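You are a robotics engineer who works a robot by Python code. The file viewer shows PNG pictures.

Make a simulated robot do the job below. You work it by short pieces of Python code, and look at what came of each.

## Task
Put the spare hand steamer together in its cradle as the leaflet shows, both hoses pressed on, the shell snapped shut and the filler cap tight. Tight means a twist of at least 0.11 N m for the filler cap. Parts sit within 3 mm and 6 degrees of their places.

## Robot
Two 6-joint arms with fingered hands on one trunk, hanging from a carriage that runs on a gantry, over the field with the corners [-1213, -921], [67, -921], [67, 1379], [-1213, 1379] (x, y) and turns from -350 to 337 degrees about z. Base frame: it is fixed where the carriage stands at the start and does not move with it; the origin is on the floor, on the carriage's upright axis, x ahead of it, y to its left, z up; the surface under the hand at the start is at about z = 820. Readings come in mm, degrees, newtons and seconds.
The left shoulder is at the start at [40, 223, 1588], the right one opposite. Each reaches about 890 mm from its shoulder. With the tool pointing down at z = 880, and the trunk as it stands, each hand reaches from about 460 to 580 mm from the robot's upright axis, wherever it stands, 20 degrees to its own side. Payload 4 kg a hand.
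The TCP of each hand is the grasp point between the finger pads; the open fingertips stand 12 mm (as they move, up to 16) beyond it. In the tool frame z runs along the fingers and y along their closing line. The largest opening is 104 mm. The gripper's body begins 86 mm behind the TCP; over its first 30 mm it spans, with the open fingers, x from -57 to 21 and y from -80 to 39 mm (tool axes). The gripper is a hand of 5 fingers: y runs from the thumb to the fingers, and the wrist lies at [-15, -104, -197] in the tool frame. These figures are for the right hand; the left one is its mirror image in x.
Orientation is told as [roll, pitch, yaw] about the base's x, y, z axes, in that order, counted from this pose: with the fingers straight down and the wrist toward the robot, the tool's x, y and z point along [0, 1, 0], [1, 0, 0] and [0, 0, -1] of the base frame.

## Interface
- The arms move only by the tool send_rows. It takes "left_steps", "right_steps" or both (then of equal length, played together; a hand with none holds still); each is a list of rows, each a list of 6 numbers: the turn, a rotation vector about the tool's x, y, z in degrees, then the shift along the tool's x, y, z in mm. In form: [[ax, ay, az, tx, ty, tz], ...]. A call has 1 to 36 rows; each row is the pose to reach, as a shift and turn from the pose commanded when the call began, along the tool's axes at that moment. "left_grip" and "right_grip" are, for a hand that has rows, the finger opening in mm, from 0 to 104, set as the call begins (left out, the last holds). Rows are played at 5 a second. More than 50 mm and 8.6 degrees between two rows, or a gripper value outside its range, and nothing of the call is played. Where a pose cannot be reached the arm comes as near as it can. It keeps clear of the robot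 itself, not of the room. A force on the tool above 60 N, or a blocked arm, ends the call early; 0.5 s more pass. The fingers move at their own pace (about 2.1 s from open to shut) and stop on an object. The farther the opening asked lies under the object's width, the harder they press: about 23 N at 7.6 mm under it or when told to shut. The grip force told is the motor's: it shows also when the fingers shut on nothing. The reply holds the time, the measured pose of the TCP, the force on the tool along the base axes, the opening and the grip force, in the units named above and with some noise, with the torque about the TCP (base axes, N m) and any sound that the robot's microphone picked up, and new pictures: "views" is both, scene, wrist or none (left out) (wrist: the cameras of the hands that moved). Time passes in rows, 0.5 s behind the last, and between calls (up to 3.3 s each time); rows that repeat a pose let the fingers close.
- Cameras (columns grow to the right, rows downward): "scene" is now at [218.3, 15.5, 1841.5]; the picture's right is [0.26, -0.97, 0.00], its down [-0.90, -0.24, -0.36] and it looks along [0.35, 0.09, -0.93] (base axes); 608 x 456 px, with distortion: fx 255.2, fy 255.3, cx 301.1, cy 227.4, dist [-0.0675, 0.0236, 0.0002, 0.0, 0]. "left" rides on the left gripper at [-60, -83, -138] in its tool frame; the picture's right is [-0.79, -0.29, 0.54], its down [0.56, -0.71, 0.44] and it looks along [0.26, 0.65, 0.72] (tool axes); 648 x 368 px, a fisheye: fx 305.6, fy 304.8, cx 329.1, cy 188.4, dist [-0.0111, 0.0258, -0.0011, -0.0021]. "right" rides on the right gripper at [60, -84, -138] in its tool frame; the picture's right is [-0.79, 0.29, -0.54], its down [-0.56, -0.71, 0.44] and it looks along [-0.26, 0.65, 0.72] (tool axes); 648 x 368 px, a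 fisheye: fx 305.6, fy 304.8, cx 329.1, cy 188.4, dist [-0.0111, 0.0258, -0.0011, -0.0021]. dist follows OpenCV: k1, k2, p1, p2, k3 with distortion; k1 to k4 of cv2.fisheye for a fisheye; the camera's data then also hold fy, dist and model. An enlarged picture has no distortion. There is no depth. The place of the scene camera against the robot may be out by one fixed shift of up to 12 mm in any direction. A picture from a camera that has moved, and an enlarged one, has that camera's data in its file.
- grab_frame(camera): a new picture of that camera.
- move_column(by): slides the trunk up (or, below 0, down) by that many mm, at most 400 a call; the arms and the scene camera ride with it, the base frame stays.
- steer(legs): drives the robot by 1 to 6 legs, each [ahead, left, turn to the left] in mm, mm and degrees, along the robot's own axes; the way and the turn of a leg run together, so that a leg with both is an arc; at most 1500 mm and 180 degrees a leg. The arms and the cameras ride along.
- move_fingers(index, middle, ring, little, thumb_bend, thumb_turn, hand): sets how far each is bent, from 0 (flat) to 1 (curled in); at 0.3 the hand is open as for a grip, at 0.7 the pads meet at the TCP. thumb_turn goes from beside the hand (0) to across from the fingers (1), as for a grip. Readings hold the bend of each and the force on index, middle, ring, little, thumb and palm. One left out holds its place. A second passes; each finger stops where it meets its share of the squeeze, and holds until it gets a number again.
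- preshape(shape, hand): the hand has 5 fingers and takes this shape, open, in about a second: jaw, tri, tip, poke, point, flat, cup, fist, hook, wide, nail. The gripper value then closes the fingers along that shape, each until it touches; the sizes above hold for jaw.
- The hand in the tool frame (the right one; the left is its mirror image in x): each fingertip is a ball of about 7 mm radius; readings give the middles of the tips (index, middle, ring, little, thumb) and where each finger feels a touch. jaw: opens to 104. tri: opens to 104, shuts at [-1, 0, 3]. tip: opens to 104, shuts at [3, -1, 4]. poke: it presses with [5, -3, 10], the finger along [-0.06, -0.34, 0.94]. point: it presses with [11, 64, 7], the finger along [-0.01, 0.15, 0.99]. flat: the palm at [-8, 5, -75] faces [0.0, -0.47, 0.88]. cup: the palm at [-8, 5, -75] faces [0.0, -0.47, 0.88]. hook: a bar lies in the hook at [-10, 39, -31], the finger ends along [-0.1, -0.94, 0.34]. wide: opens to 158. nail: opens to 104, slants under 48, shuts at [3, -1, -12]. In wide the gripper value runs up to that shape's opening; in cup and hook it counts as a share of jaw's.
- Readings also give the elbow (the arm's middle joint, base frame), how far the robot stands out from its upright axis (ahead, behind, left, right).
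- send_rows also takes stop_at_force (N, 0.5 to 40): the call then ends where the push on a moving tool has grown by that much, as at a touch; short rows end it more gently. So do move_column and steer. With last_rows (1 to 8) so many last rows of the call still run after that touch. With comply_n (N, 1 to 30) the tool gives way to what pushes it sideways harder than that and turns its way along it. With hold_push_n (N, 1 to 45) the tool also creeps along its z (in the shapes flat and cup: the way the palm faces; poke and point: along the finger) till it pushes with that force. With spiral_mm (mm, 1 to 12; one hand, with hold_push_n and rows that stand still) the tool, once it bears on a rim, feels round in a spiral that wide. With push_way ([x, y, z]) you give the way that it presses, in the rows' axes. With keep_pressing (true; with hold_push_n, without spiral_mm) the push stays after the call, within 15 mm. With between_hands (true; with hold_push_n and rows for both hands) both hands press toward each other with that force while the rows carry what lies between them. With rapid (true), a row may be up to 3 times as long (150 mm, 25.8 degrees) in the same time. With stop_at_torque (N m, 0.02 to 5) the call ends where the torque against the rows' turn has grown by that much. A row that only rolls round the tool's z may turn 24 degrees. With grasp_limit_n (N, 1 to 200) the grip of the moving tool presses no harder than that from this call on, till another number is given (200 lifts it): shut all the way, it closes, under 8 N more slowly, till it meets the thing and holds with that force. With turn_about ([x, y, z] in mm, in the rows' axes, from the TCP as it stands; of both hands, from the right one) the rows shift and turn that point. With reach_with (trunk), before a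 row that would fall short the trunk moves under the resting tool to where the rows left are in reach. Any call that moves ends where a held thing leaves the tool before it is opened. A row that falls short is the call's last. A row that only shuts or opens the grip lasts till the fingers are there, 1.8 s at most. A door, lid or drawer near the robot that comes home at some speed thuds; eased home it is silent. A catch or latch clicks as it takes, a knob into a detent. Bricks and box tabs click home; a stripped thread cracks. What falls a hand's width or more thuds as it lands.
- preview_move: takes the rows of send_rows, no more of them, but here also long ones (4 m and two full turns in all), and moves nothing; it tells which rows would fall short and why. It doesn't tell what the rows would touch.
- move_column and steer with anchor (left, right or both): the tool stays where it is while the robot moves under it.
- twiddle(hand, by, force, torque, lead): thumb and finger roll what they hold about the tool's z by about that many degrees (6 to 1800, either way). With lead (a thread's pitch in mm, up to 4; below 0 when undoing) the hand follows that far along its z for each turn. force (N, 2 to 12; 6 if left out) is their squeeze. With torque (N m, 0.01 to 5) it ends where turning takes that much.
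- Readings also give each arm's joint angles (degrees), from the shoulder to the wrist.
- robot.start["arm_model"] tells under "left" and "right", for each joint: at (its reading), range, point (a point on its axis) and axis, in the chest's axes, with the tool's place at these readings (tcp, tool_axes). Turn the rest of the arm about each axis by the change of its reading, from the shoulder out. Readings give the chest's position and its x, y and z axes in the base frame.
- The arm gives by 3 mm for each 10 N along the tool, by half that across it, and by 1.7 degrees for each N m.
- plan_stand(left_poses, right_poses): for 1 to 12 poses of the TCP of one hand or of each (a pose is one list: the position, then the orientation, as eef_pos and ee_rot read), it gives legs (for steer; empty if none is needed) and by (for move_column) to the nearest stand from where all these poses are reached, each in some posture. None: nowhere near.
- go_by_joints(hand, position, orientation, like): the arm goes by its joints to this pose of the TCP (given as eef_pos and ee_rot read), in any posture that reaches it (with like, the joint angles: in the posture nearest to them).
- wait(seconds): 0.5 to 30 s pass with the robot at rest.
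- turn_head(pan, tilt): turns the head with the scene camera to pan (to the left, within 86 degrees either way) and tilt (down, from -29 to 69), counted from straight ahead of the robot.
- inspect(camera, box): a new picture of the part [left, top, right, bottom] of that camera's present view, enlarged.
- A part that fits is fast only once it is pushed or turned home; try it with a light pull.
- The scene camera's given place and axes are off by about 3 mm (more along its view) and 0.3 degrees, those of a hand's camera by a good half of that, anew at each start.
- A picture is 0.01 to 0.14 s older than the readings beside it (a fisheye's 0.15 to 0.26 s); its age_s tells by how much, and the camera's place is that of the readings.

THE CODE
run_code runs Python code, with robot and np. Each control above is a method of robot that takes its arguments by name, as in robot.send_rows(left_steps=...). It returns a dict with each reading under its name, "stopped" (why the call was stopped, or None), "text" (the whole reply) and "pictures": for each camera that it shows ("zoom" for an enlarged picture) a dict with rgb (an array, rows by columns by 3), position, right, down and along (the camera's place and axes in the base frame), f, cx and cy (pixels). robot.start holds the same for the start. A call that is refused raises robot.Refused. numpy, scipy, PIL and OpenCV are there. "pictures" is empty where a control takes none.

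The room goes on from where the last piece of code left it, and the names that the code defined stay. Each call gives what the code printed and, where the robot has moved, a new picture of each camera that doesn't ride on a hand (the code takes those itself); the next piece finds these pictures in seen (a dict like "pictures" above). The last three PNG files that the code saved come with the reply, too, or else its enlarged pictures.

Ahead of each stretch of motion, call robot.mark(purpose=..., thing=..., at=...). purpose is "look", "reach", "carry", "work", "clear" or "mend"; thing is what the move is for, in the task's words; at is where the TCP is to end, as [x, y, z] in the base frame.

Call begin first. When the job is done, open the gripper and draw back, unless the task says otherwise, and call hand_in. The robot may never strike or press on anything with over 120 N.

Request:
begin()

```text
The code runs in /workdir/runs/start0.
time_s: 0.0
left_eef_pos: [396.3, 357.6, 1118.1]
left_ee_rot: [0.0, -0.1, 0.0]
left_contact_force: [0.7, 0.5, -0.2]
left_torque: [-0.01, 0.04, 0.0]
left_opening: 103.4
left_grasp_force: 0.0
left_shape: jaw
left_bend: [0.3, 0.3, 0.3, 0.3, 0.3, 0.98]
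left_finger forces: [0.0, 0.0, 0.1, 0.1, 0.0, 0.1]
left_fingertips: [[-10.7, 57.6, 2.7], [9.7, 59.0, 4.4], [31.6, 59.3, -0.4], [55.1, 55.1, -17.8], [0.2, -59.6, 2.0]]
left_joint angles: [-17.0, 23.9, 0.0, 119.9, 15.3, -64.3, 13.0]
left_elbow: [-22.9, 361.6, 1281.8]
right_eef_pos: [623.9, -109.2, 1022.8]
right_ee_rot: [0.1, 0.0, 0.0]
right_contact_force: [-0.2, 0.2, -1.1]
right_torque: [0.0, 0.01, 0.01]
right_opening: 103.5
right_grasp_force: 0.1
right_shape: jaw
right_bend: [0.3, 0.3, 0.3, 0.3, 0.3, 0.98]
right_finger forces: [0.1, 0.0, 0.0, 0.0, 0.0, 0.1]
right_fingertips: [[10.6, 58.7, 2.7], [-9.7, 58.7, 3.8], [-31.0, 58.7, 0.1], [-54.8, 54.9, -17.7], [0.5, -58.6, 1.6]]
right_joint angles: [26.9, -16.2, 0.0, 48.8, -24.8, -40.9, 16.3]
right_elbow: [216.1, -129.2, 1305.7]
trunk travel left (down, up): [-761.0, 39.0]
robot x, y, heading: [1.1, -1.6, 0.0]
stands out: [698.0, 94.0, 431.0, 292.0]
chest position: [0.6, 0.5, 1589.3]
chest axes: [[1.0, 0.0, 0.0], [0.0, 1.0, 0.0], [0.0, 0.0, 1.0]]
head pan, tilt: [14.9, 68.8]
at 0 s; pictures: scene
```

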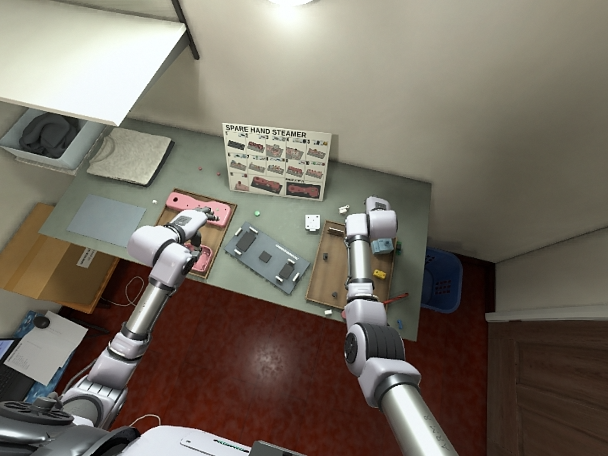

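```python
from PIL import Image
def save(p,name,scale=1):
    im=Image.fromarray(p['rgb'])
    if scale!=1: im=im.resize((int(im.width*scale),int(im.height*scale)),Image.LANCZOS)
    im.save(name); 
def zoom(cam,box,name,scale=1):
    r=robot.inspect(camera=cam,box=box)
    p=r['pictures']['zoom']; save(p,name,scale); return p
print(robot.start.keys())
z1=zoom('scene',[215,115,340,205],'z1.png')
print(z1['rgb'].shape,{k:v for k,v in z1.items() if k!='rgb'})
z2=zoom('scene',[150,175,320,305],'z2.png')
z3=zoom('scene',[290,190,430,335],'z3.png')
print(robot.start['arm_model'])
```

```text
dict_keys(['stopped', 'text', 'time_s', 'left_eef_pos', 'left_ee_rot', 'left_contact_force', 'left_torque', 'left_opening', 'left_grasp_force', 'left_shape', 'left_bend', 'left_finger forces', 'left_fingertips', 'left_joint angles', 'left_elbow', 'right_eef_pos', 'right_ee_rot', 'right_contact_force', 'right_torque', 'right_opening', 'right_grasp_force', 'right_shape', 'right_bend', 'right_finger forces', 'right_fingertips', 'right_joint angles', 'right_elbow', 'trunk travel left (down, up)', 'robot x, y, heading', 'stands out', 'chest position', 'chest axes', 'head pan, tilt', 'pictures', 'arm_model'])
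(454, 608, 3) {'position': array([ 218.3,   15.5, 1841.5]), 'right': array([ 0.2569, -0.9664,  0.    ]), 'down': array([-0.9007, -0.2395, -0.3624]), 'along': array([ 0.3502,  0.0931, -0.932 ]), 'f': 1219.8, 'cx': 419.3, 'cy': 554.7, 'age_s': 0.096}
{'left': {'at': [-16.98, 23.9, 0.0, 119.86, 15.32, -64.29, 12.95], 'range': [[-66.0, 170.0], [-23.0, 147.0], [0.0, 0.0], [2.0, 144.0], [-164.0, 164.0], [-115.0, 115.0], [-172.0, 172.0]], 'point': [[40.0, 152.3, 0.0], [40.0, 223.0, 0.0], [12.4, 264.8, -90.3], [-22.9, 362.4, -309.7], [79.6, 353.1, -319.1], [292.9, 371.7, -272.4], [326.0, 371.7, -316.3]], 'axis': [[0.0, -1.0, 0.0], [0.9564, 0.0, -0.2921], [0.0, 0.0, 0.0], [-0.1183, -0.9143, -0.3874], [-0.9624, 0.2017, -0.1821], [-0.1788, -0.9746, -0.1349], [-0.6019, -0.0001, 0.7986]], 'slides': [False, False, False, False, False, False, False], 'tcp': [397.4, 356.7, -469.6], 'tool_axes': [[-0.0002, 1.0, 0.0], [1.0, 0.0002, 0.0001], [0.0001, 0.0, -1.0]]}, 'right': {'at': [26.87, -16.19, 0.0, 48.76, -24.78, -40.92, 16.31], 'range': [[-66.0, 170.0], [-23.0, 147.0], [0.0, 0.0], [2.0, 144.0], [-164.0, 164.0], [-115.0, 115.0], [-172.0, 172.0]], 'point': [[40.0, -152.4, 0.0], [40.0, -223.0, 0.0], [84.8, -194.2, -88.4], [216.4, -127.0, -281.1], [303.0, -102.5, -331.8], [518.0, -124.0, -368.5], [551.1, -124.0, -412.4]], 'axis': [[0.0, -1.0, 0.0], [-0.8921, 0.0, -0.4519], [0.0, 0.0, 0.0], [0.126, -0.9603, -0.2487], [0.9569, 0.1838, -0.2249], [0.2241, -0.9598, 0.169], [0.602, 0.0, -0.7985]], 'slides': [False, False, False, False, False, False, False], 'tcp': [622.5, -109.0, -565.7], 'tool_axes': [[0.0001, 1.0, 0.0001], [1.0, -0.0001, 0.0002], [0.0002, 0.0001, -1.0]]}}
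at 0 s; pictures: z1.png, z2.png, z3.png
```

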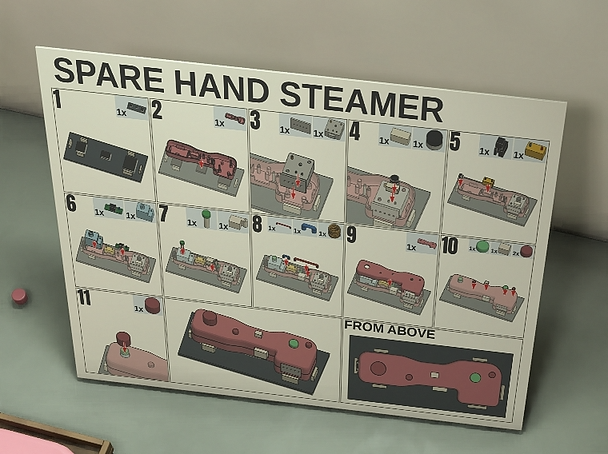

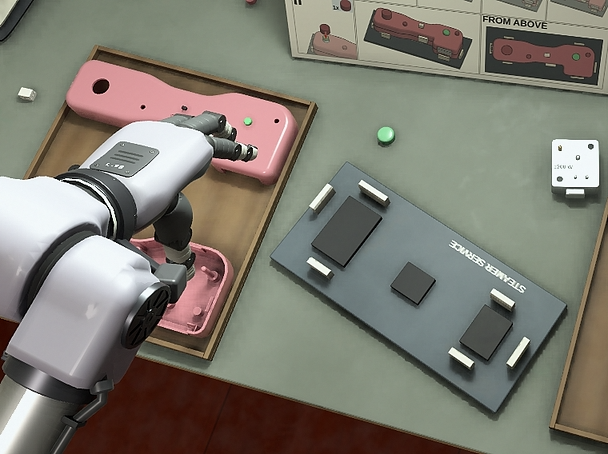

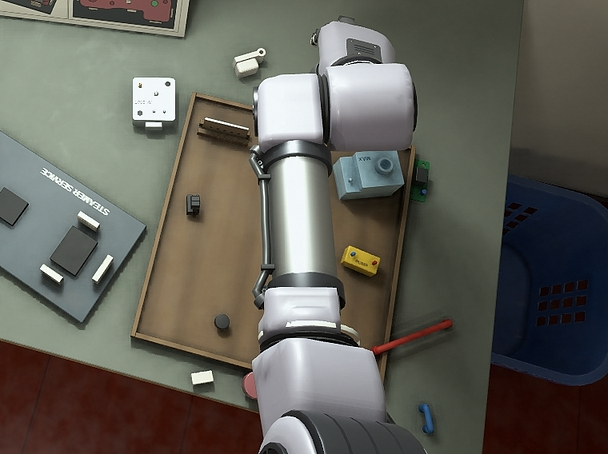

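```python
z=zoom('scene',[220,128,280,173],'z1.png',2)
z=zoom('scene',[272,133,332,178],'z2.png',2)
z=zoom('scene',[225,160,325,205],'z3.png',2)
print(z['f'])
```

```text
1537.3
at 0 s; pictures: z1.png, z2.png, z3.png
```

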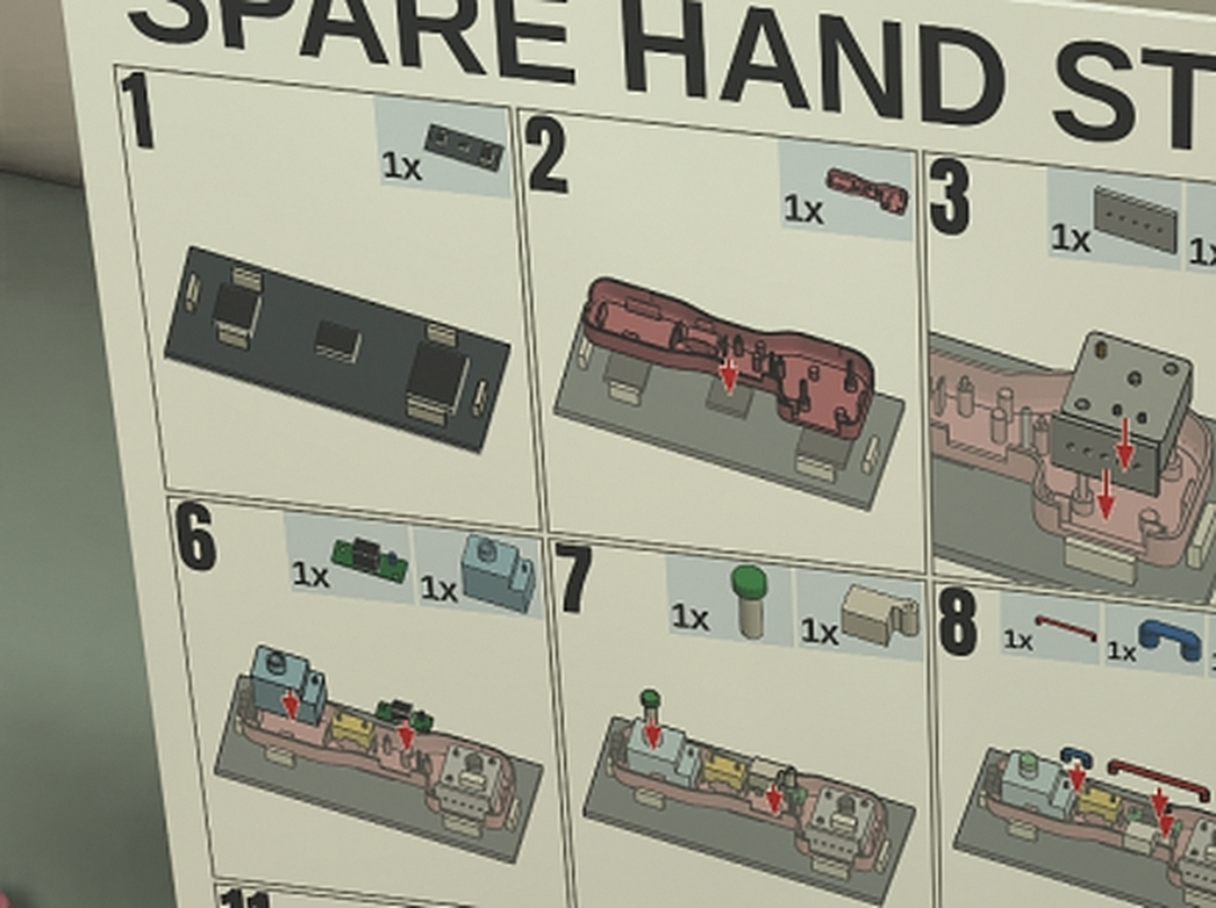

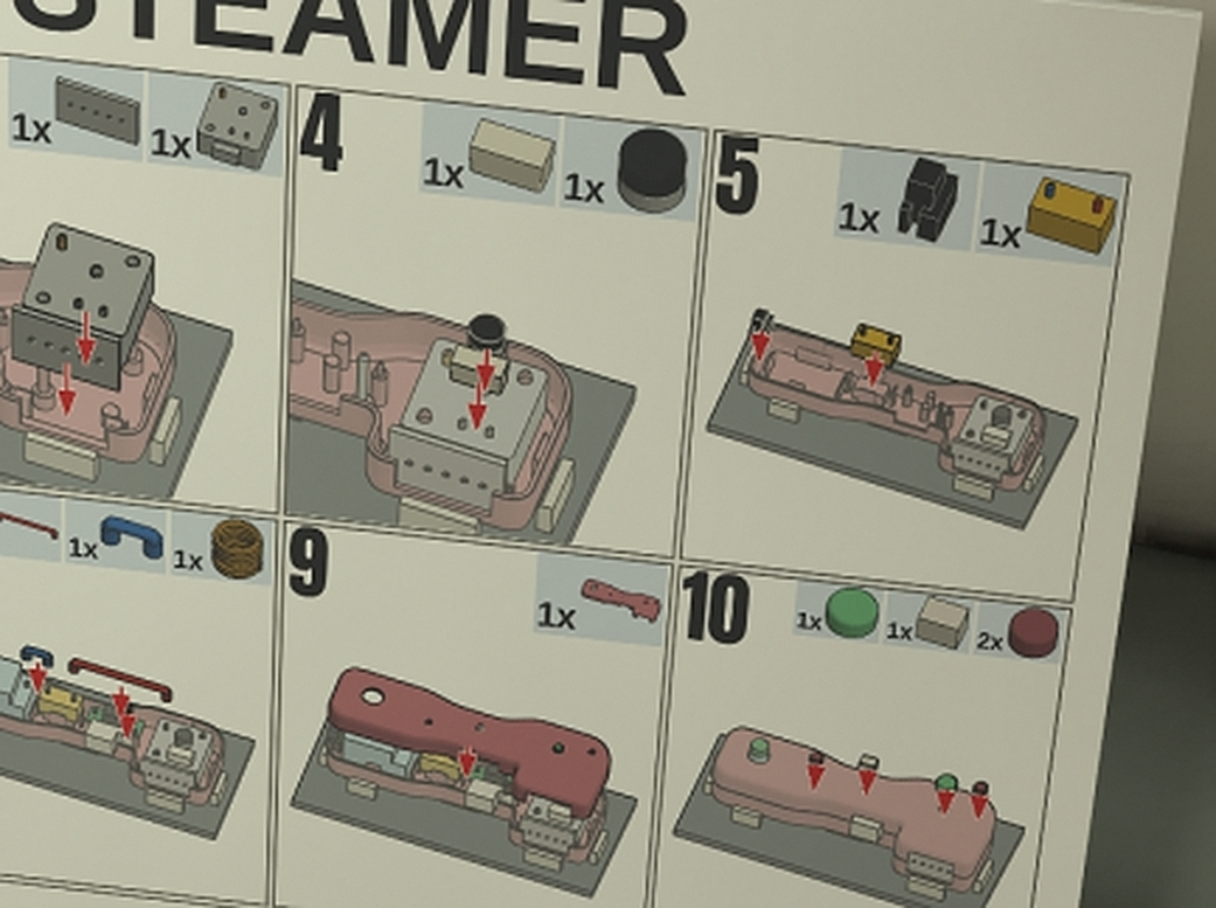

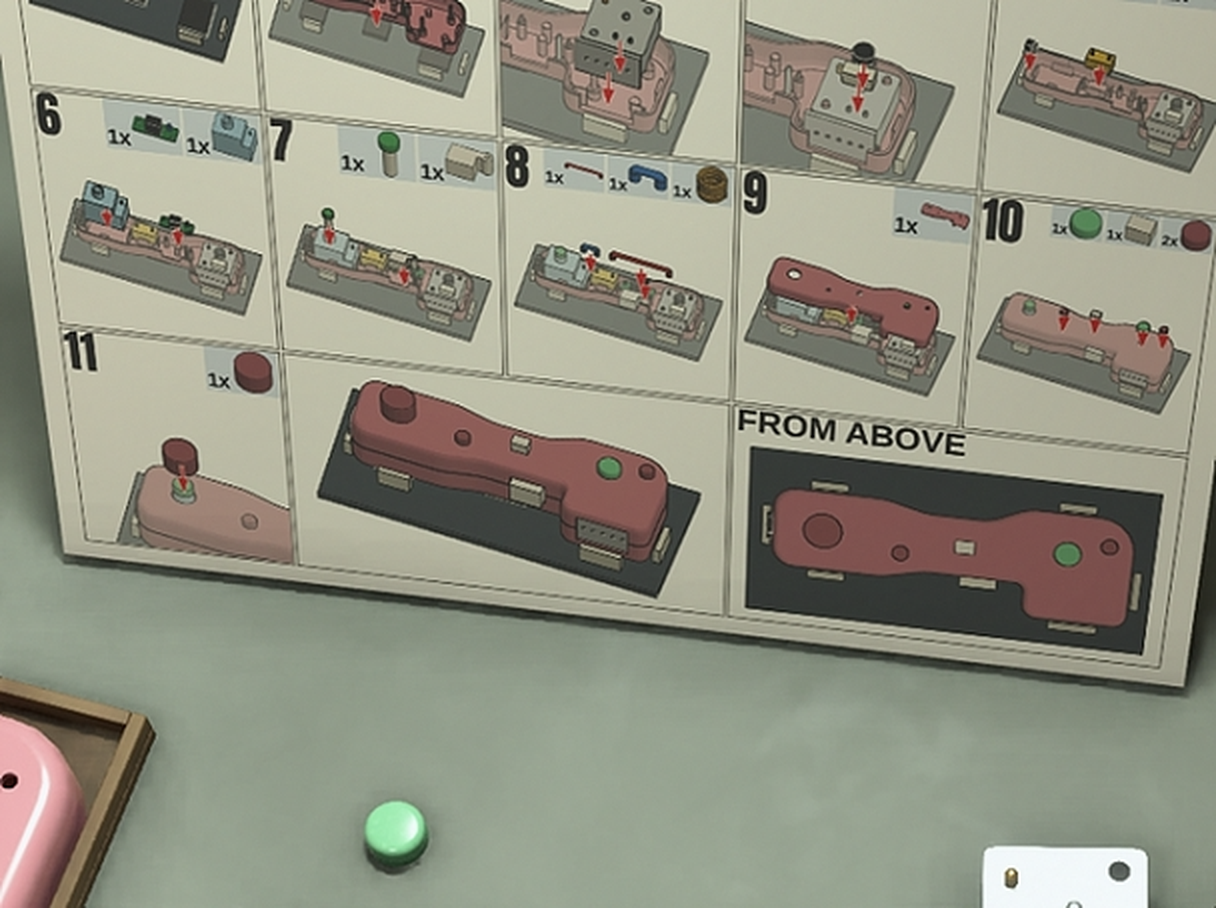

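```python
pl=robot.grab_frame(camera='left')['pictures']['left']
pr=robot.grab_frame(camera='right')['pictures']['right']
save(pl,'l.png',2); save(pr,'r.png',2)
print({k:v for k,v in pl.items() if k!='rgb'})
print({k:v for k,v in pr.items() if k!='rgb'})
ps=robot.grab_frame(camera='scene')['pictures']['scene']
save(ps,'s.png',2)
print({k:v for k,v in ps.items() if k!='rgb'})
```

```text
{'position': array([ 313.3,  297. , 1256.7]), 'right': array([-0.2879, -0.7888, -0.543 ]), 'down': array([-0.7064,  0.5578, -0.4359]), 'along': array([ 0.6466,  0.2581, -0.7178]), 'f': 305.6, 'cx': 329.1, 'cy': 188.4, 'fy': 304.8, 'dist': array([-0.0111,  0.0258, -0.0011, -0.0021]), 'model': 'fisheye', 'age_s': 0.227}
{'position': array([ 539.5,  -46.5, 1161.3]), 'right': array([ 0.2887, -0.7885,  0.543 ]), 'down': array([-0.705 , -0.5587, -0.4367]), 'along': array([ 0.6477, -0.2568, -0.7173]), 'f': 305.6, 'cx': 329.1, 'cy': 188.4, 'fy': 304.8, 'dist': array([-0.0111,  0.0258, -0.0011, -0.0021]), 'model': 'fisheye', 'age_s': 0.207}
{'position': array([ 218.3,   15.5, 1841.5]), 'right': array([ 0.2569, -0.9664,  0.    ]), 'down': array([-0.9007, -0.2395, -0.3624]), 'along': array([ 0.3502,  0.0931, -0.932 ]), 'f': 255.2, 'cx': 301.1, 'cy': 227.4, 'fy': 255.3, 'dist': array([-0.0675,  0.0236,  0.0002,  0.    ,  0.    ]), 'model': 'radial', 'age_s': 0.096}
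at 0 s; pictures: l.png, r.png, s.png
```

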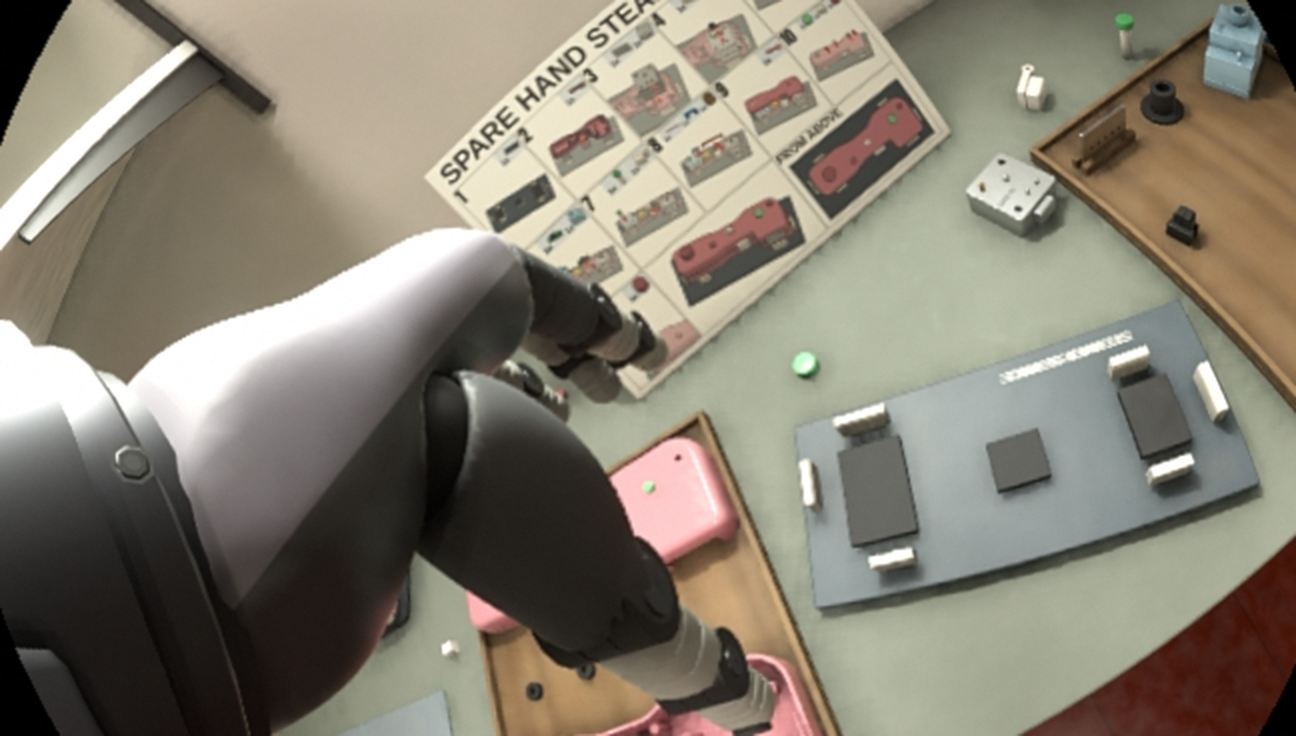

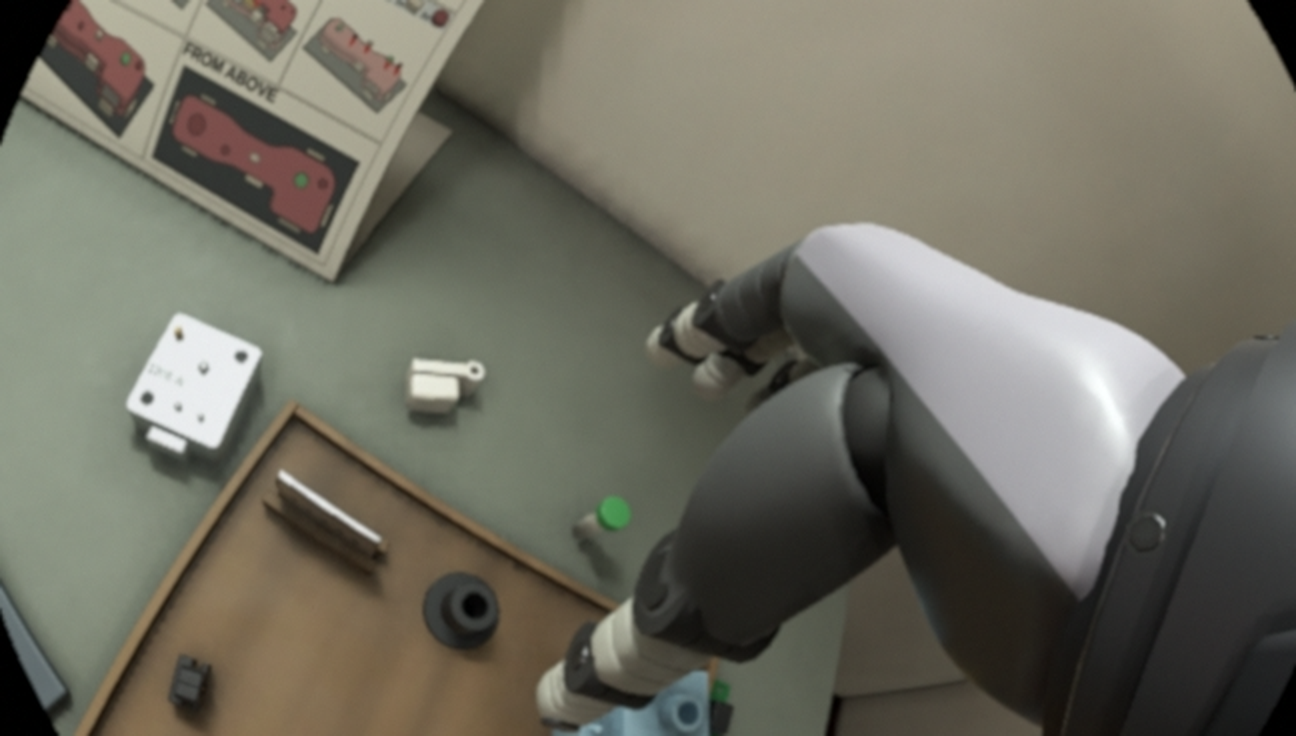

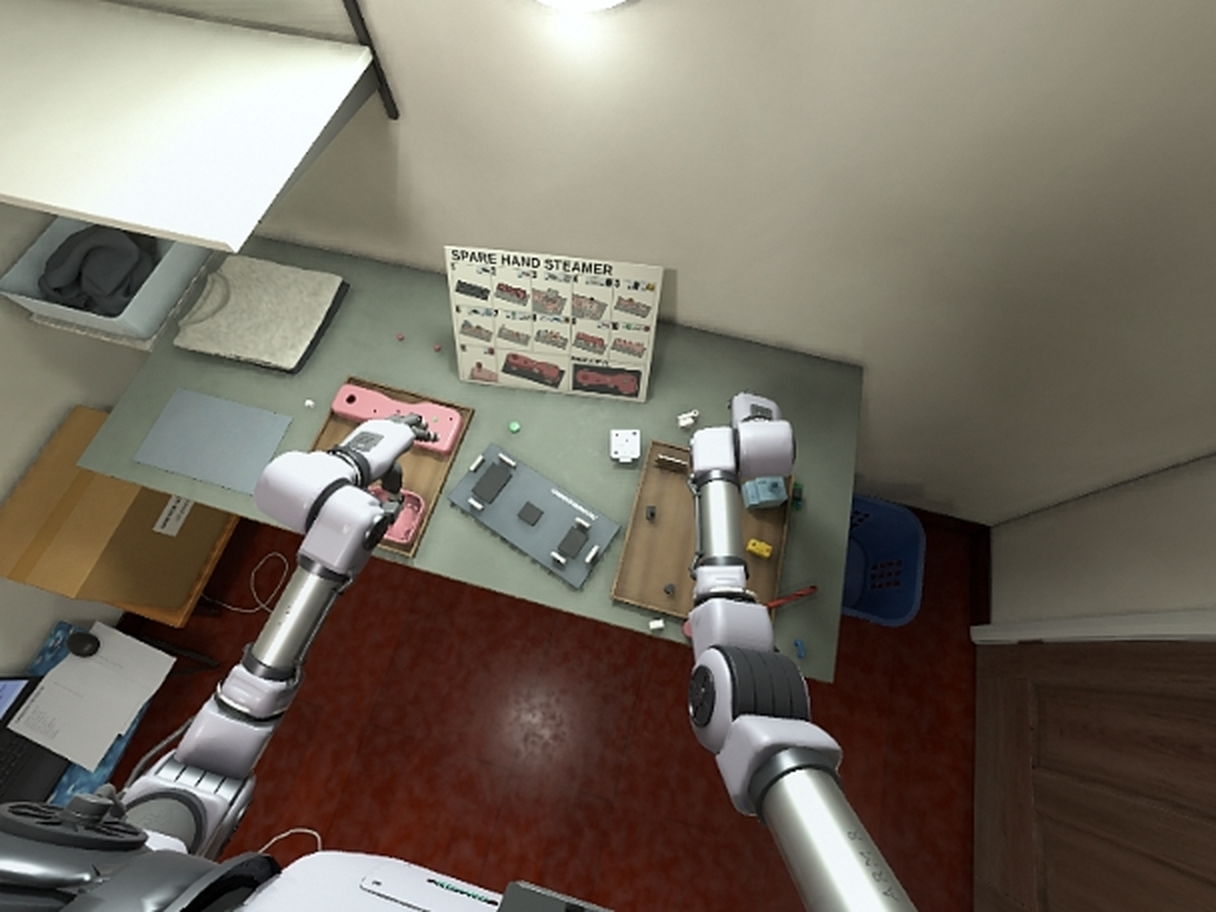

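```python
import cv2, pickle
from scipy.spatial.transform import Rotation as Rot
from PIL import ImageDraw
np.set_printoptions(precision=2,suppress=True,linewidth=160)
def camR(p):
    M=np.stack([p['right'],p['down'],p['along']],1)
    U,_,Vt=np.linalg.svd(M); return U@Vt
def proj(p,X):
    X=np.atleast_2d(np.asarray(X,float)); c=(X-p['position'])@camR(p)
    fx=p['f']; fy=p.get('fy',fx); m=p.get('model')
    if m=='fisheye':
        r=np.hypot(c[:,0],c[:,1]); th=np.arctan2(r,c[:,2]); k=p['dist']
        td=th*(1+k[0]*th**2+k[1]*th**4+k[2]*th**6+k[3]*th**8)
        x=c[:,0]/np.maximum(r,1e-9)*td; y=c[:,1]/np.maximum(r,1e-9)*td
    else:
        x=c[:,0]/c[:,2]; y=c[:,1]/c[:,2]
        if m=='radial':
            k=p['dist']; r2=x*x+y*y; s=1+k[0]*r2+k[1]*r2**2+k[4]*r2**3
            x,y=x*s+2*k[2]*x*y+k[3]*(r2+2*x*x), y*s+k[2]*(r2+2*y*y)+2*k[3]*x*y
    return np.stack([fx*x+p['cx'],fy*y+p['cy']],1)
def ray(p,uv):
    fx=p['f']; fy=p.get('fy',fx); m=p.get('model')
    K=np.array([[fx,0,p['cx']],[0,fy,p['cy']],[0,0,1.]])
    u=np.array(uv,float).reshape(1,1,2)
    if m=='fisheye': x=cv2.fisheye.undistortPoints(u,K,np.array(p['dist']))[0,0]
    elif m=='radial': x=cv2.undistortPoints(u,K,np.array(p['dist']))[0,0]
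    else: x=np.array([(uv[0]-p['cx'])/fx,(uv[1]-p['cy'])/fy])
    d=camR(p)@np.array([x[0],x[1],1.]); return d/np.linalg.norm(d)
def onz(p,uv,z):
    d=ray(p,uv); return p['position']+d*(z-p['position'][2])/d[2]
def tri(obs):
    A=np.zeros((3,3)); b=np.zeros(3)
    for p,uv in obs:
        d=ray(p,uv); M=np.eye(3)-np.outer(d,d); A+=M; b+=M@p['position']
    X=np.linalg.solve(A,b)
    res=[np.linalg.norm(np.cross(X-p['position'],ray(p,uv))) for p,uv in obs]
    return X,np.array(res)
FULL={}
def full(cam):
    FULL[cam]=robot.grab_frame(camera=cam)['pictures'][cam]; return FULL[cam]
def zat(cam,X,w=None,fresh=True):
    p=full(cam) if fresh or cam not in FULL else FULL[cam]
    H,W=p['rgb'].shape[:2]
    if w is None: w=W/6
    h=w*H/W
    u,v=proj(p,X)[0]
    l=min(max(u-w/2,0),W-w); t=min(max(v-h/2,0),H-h)
    return robot.inspect(camera=cam,box=[float(l),float(t),float(l+w),float(t+h)])['pictures']['zoom']
FULL['left']=pl;FULL['right']=pr;FULL['scene']=ps
z=zoom('left',[215,30,365,115],'z1.png',2)
print(z['rgb'].shape,{k:v for k,v in z.items() if k!='rgb'})
z=zoom('left',[290,0,440,85],'z2.png',2)
z=zoom('left',[480,0,648,125],'z3.png',2)
```

```text
(648, 648, 3) {'position': array([ 313.3,  297. , 1256.7]), 'right': array([-0.29, -0.79, -0.54]), 'down': array([-0.71,  0.56, -0.44]), 'along': array([ 0.65,  0.26, -0.72]), 'f': 1148.4, 'cx': 498.5, 'cy': 813.1, 'age_s': 0.227}
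at 0 s; pictures: z1.png, z2.png, z3.png
```

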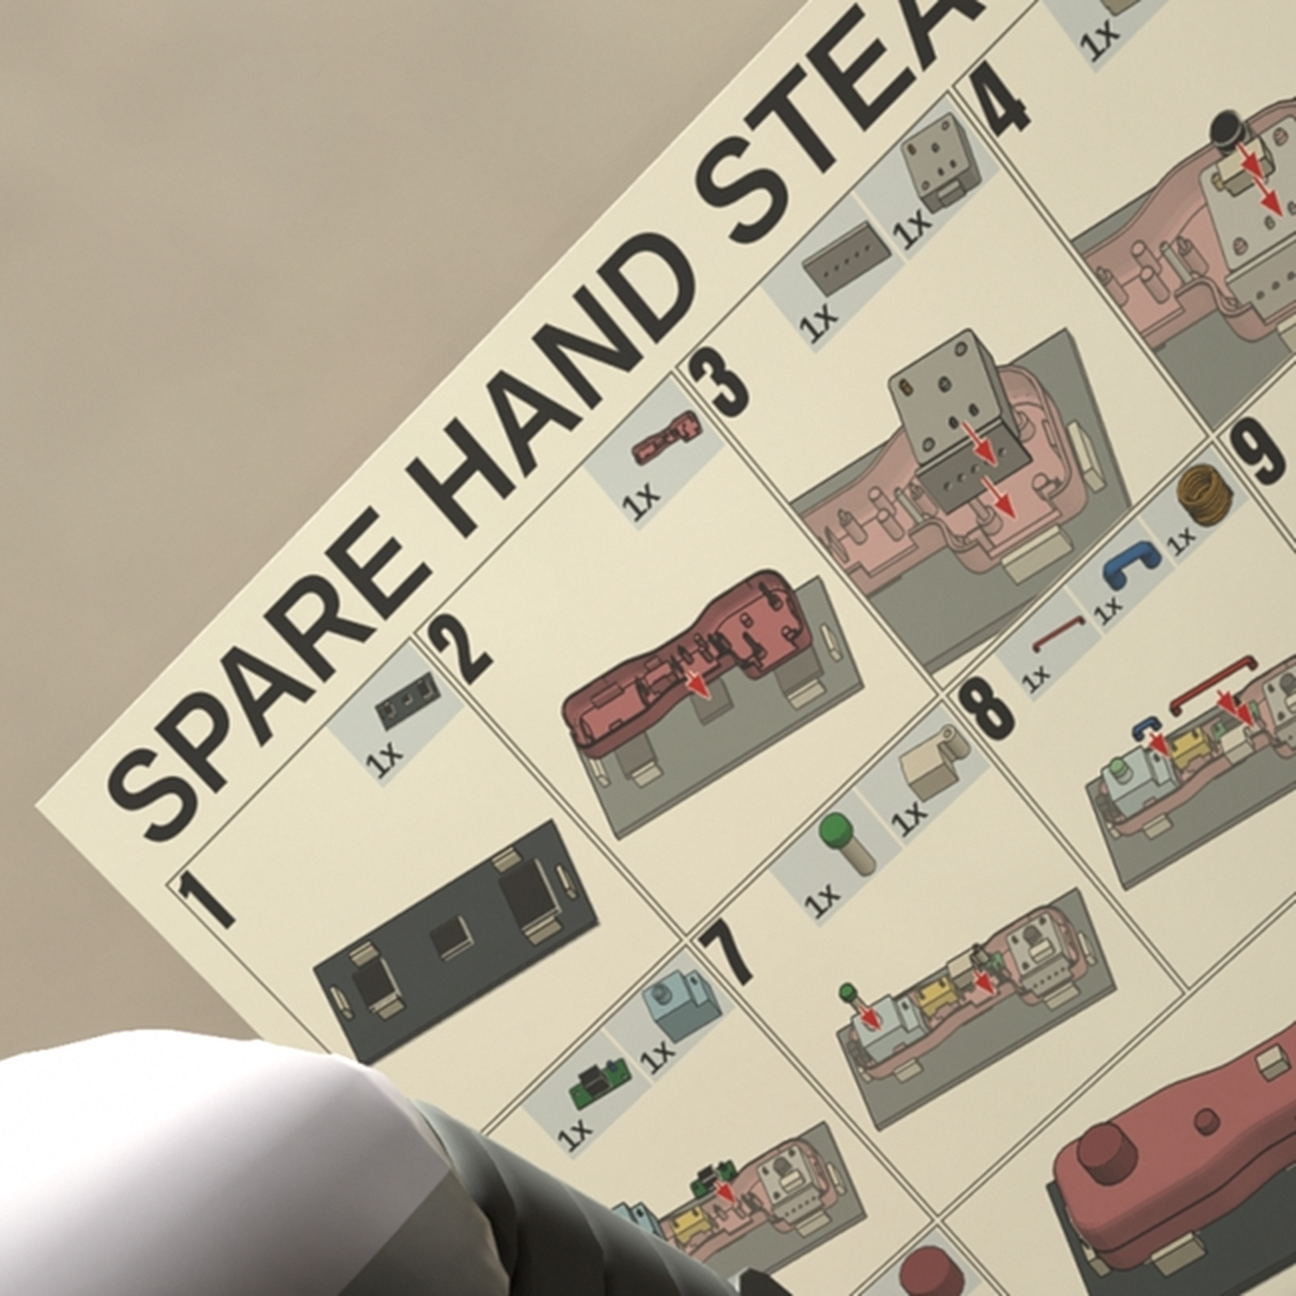

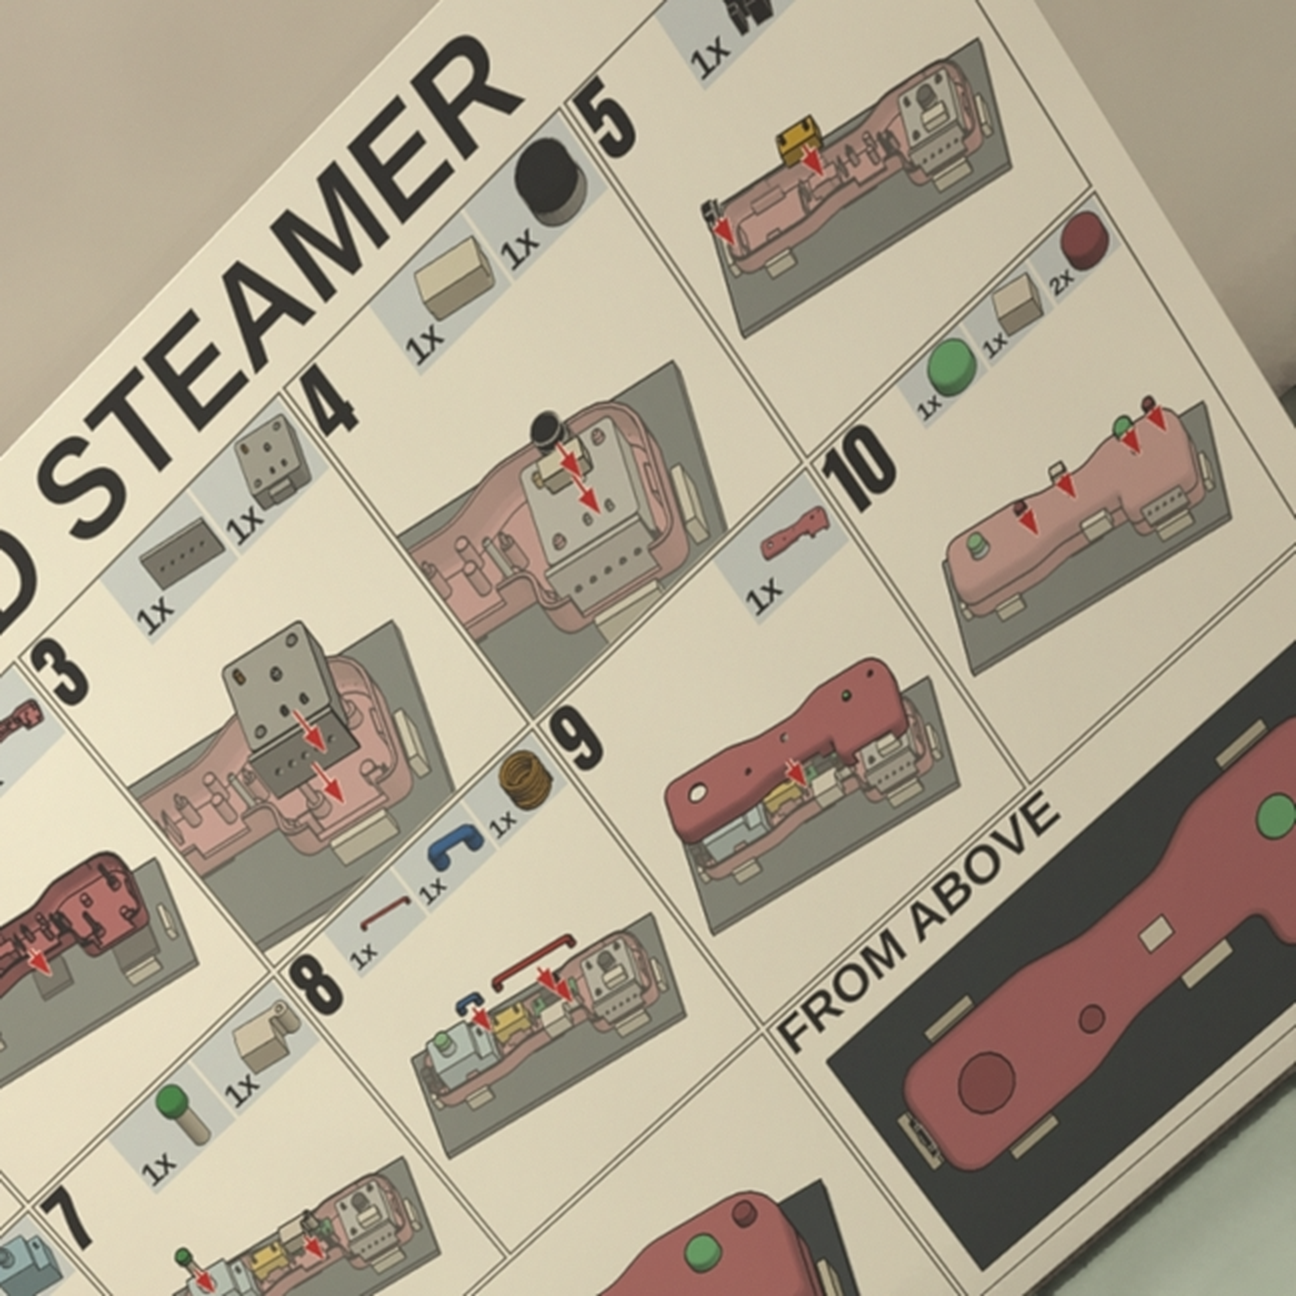

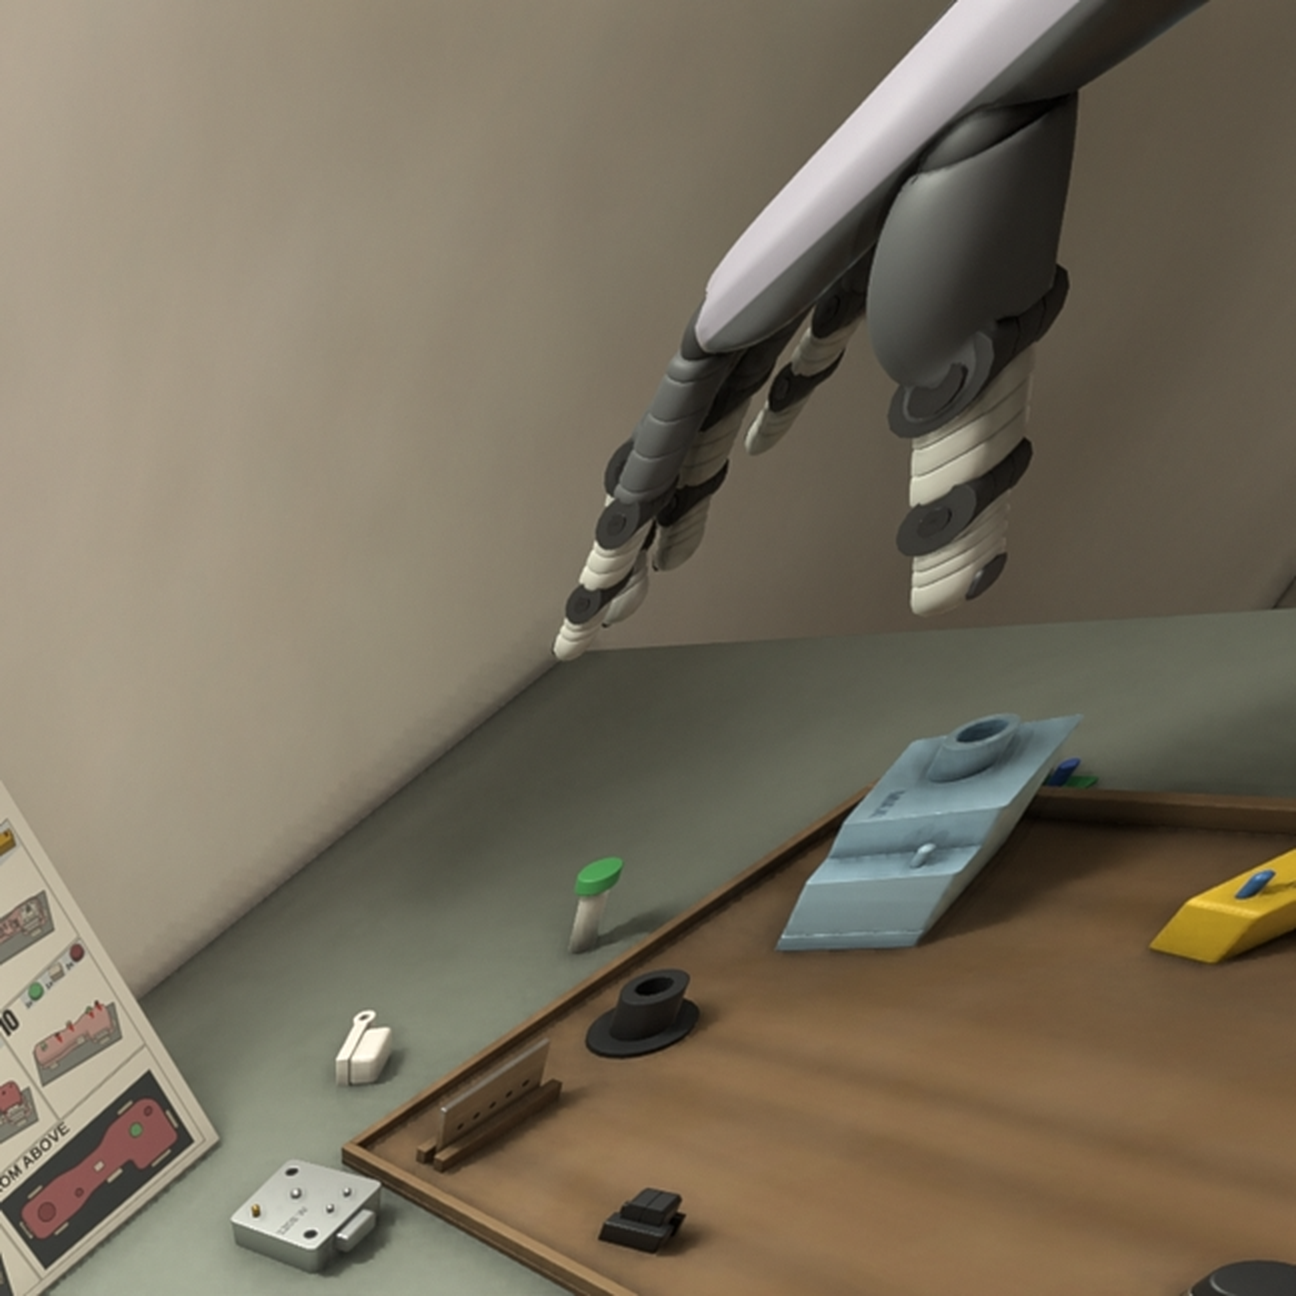

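```python
def rz(a):
    a=np.radians(a); return np.array([[np.cos(a),-np.sin(a),0],[np.sin(a),np.cos(a),0],[0,0,1.]])
def ortho(p,c,half,z=None,n=900,O=np.zeros(3),Rm=np.eye(3),step=10,grid=True,marks=None,gain=1.0,half2=None):
    """top view in frame (O,Rm): picture up = +x, picture left = +y"""
    if half2 is None: half2=half
    if z is None: z=c[2]
    s=n/(2*max(half,half2)); H=int(2*half*s); W=int(2*half2*s)
    r,cc=np.mgrid[0:H,0:W]
    x=c[0]+half-(r+0.5)/s; y=c[1]+half2-(cc+0.5)/s
    X=np.stack([x,y,np.full_like(x,z)],-1).reshape(-1,3)@Rm.T+O
    uv=proj(p,X).reshape(H,W,2).astype(np.float32)
    im=cv2.remap(p['rgb'],uv[...,0],uv[...,1],cv2.INTER_CUBIC)
    if gain!=1: im=(255*(im/255.)**(1/gain)).astype(np.uint8)
    im=Image.fromarray(im); d=ImageDraw.Draw(im,'RGBA')
    if grid:
        for gx in np.arange(np.ceil((c[0]-half)/step)*step,c[0]+half,step):
            v=(c[0]+half-gx)*s-0.5; d.line([(0,v),(W,v)],fill=(255,255,0,60)); d.text((2,v-11),'%g'%gx,fill=(255,255,0,255))
        for gy in np.arange(np.ceil((c[1]-half2)/step)*step,c[1]+half2,step):
            u=(c[1]+half2-gy)*s-0.5; d.line([(u,0),(u,H)],fill=(255,255,0,60)); d.text((u+2,2),'%g'%gy,fill=(255,255,0,255))
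    if marks is not None:
        for m in marks:
            v=(c[0]+half-m[0])*s-0.5; u=(c[1]+half2-m[1])*s-0.5
            d.line([(u-6,v),(u+6,v)],fill=(255,0,255,255)); d.line([(u,v-6),(u,v+6)],fill=(255,0,255,255))
    return im
def virt(p,X,half,n=900,up=(0,0,1),gain=1.0):
    """virtual pinhole camera at p's place looking at X"""
    X=np.asarray(X,float); a=X-p['position']; D=np.linalg.norm(a); a/=D
    up=np.asarray(up,float); r=np.cross(a,up); r/=np.linalg.norm(r); d=np.cross(a,r)
    f=n/2/(half/D); q=dict(position=p['position'].copy(),right=r,down=d,along=a,f=f,cx=(n-1)/2,cy=(n-1)/2)
    v,u=np.mgrid[0:n,0:n]
    P=p['position']+100*(a+((u-q['cx'])/f)[...,None]*r+((v-q['cy'])/f)[...,None]*d)
    uv=proj(p,P.reshape(-1,3)).reshape(n,n,2).astype(np.float32)
    im=cv2.remap(p['rgb'],uv[...,0],uv[...,1],cv2.INTER_CUBIC)
    if gain!=1: im=(255*(im/255.)**(1/gain)).astype(np.uint8)
    q['rgb']=im; return q
def zfit(cam,X,half,fresh=False):
    p=full(cam) if fresh or cam not in FULL else FULL[cam]
    H,W=p['rgb'].shape[:2]
    D=np.linalg.norm(np.asarray(X)-p['position']); w=max(2*half/D*p['f'],20)
    u,v=proj(p,X)[0]
    h=w
    if cam=='scene': w=w*W/H
    box=[max(u-w/2,0),max(v-h/2,0),min(u+w/2,W),min(v+h/2,H)]
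    return robot.inspect(camera=cam,box=[float(b) for b in box])['pictures']['zoom']
def tile(ims,name,cols=None):
    ims=[Image.fromarray(i['rgb']) if isinstance(i,dict) else i for i in ims]
    cols=cols or len(ims); w=max(i.width for i in ims); h=max(i.height for i in ims)
    rows=(len(ims)+cols-1)//cols; T=Image.new('RGB',(w*cols,h*rows))
    for k,i in enumerate(ims): T.paste(i,((k%cols)*w,(k//cols)*h))
    T.save(name)
# triangulate some
print(tri([(pl,(806/2,363/2)),(ps,(514/2,427/2))]))
print(tri([(pl,(1003/2,161/2)),(pr,(241/2,356/2))]))
print(tri([(pl,(1125/2,21/2)),(pr,(614/2,513/2))]))
print(tri([(pl,(1033/2,152/2)),(pr,(295/2,406/2)),(ps,(651/2,441/2))]))
ortho(ps,(520,200,820),300,half2=650,n=1500,step=50).save('o.png')
```

```text
(array([614.6 , 321.5 , 826.07]), array([1.78, 1.78]))
(array([661.41,  66.4 , 842.48]), array([1.54, 1.54]))
(array([ 702.45, -162.  ,  859.03]), array([1.43, 1.43]))
(array([662.32,  26.15, 824.01]), array([0.89, 3.56, 4.33]))
at 0 s; pictures: o.png
```

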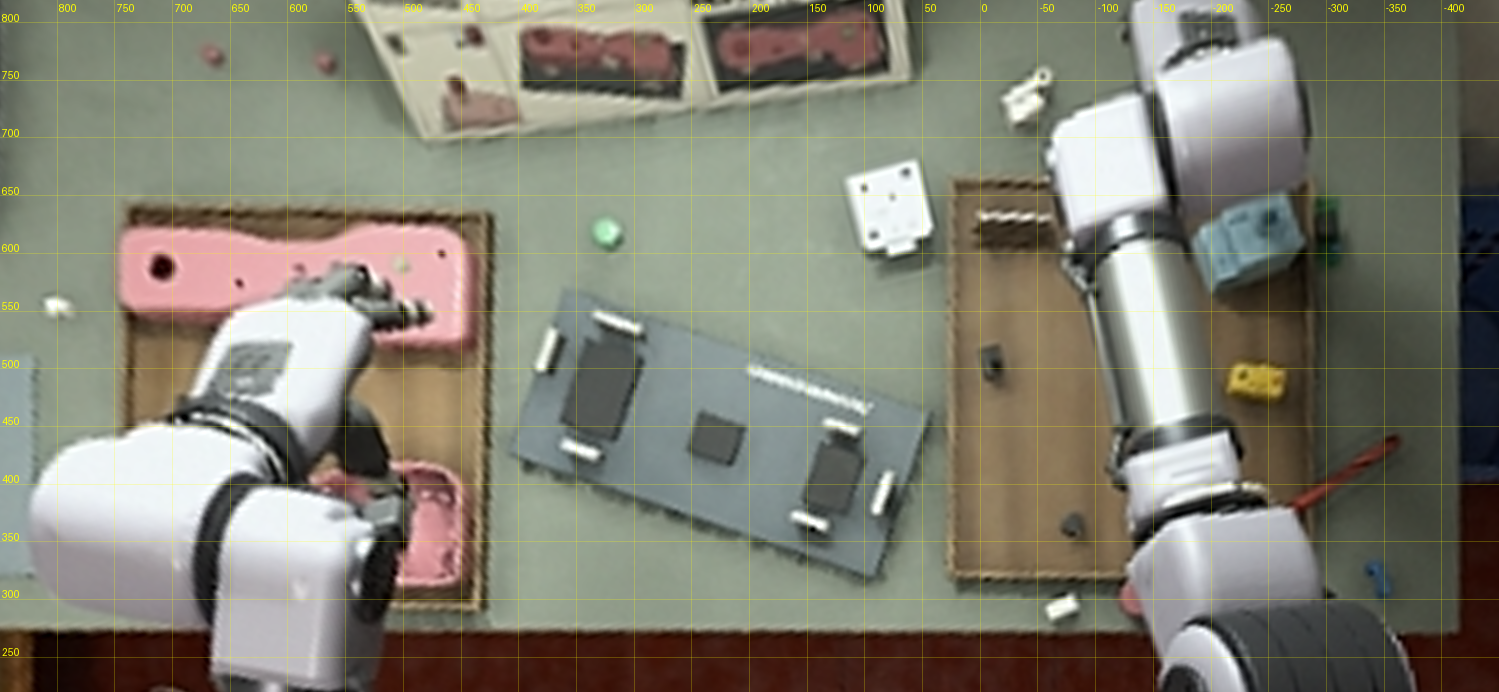

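```python
print('table far corner',onz(ps,(862/2,367/2),820),onz(ps,(248/2,236/2),820))
print('leaflet tl',tri([(pl,(426/2,178/2)),(ps,(444/2,246/2))]))
print('leaflet bl',tri([(pl,(640/2,398/2)),(ps,(460/2,380/2))]))
print('leaflet br',tri([(pl,(950/2,133/2)),(ps,(646/2,402/2)),(pr,(335/2,281/2))]))
print('rail bottom',tri([(pl,(268/2,107/2)),(ps,(395/2,118/2))]))
print('bracket tip',tri([(pl,(25/2,240/2)),(ps,(240/2,248/2))]))
for z in (1300,1400,1500): print(onz(ps,(236/2,252/2),z),onz(ps,(372/2,47/2),z))
ims=[]
for X in [(640,80,830),(725,-35,830),(590,-235,840),(500,-10,830),(365,-80,830),(295,-70,825),(490,-240,830),(410,-320,825),(315,-345,825),(615,-300,825),(630,-30,830),(555,800,825)]:
    z=zfit('scene',X,60); ims.append(ortho(z,X,50,n=400,grid=False))
tile(ims,'t.png',4)
```

```text
table far corner [ 972.48 -414.92  820.  ] [ 968.22 1202.45  820.  ]
leaflet tl (array([ 844.93,  499.27, 1081.15]), array([0.26, 0.26]))
leaflet bl (array([694.92, 478.93, 822.83]), array([0.25, 0.25]))
leaflet br (array([753.61,  60.34, 815.91]), array([1.99, 5.02, 3.47]))
rail bottom (array([ 974.85,  599.86, 1237.44]), array([0.39, 0.39]))
bracket tip (array([ 580.06,  588.  , 1333.34]), array([18.65, 18.65]))
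[ 585.3   646.35 1300.  ] [1061.56  658.77 1300.  ]
[ 517.52  529.85 1400.  ] [ 905.83  539.98 1400.  ]
[ 449.75  413.35 1500.  ] [ 750.11  421.18 1500.  ]
at 0 s; pictures: t.png
```

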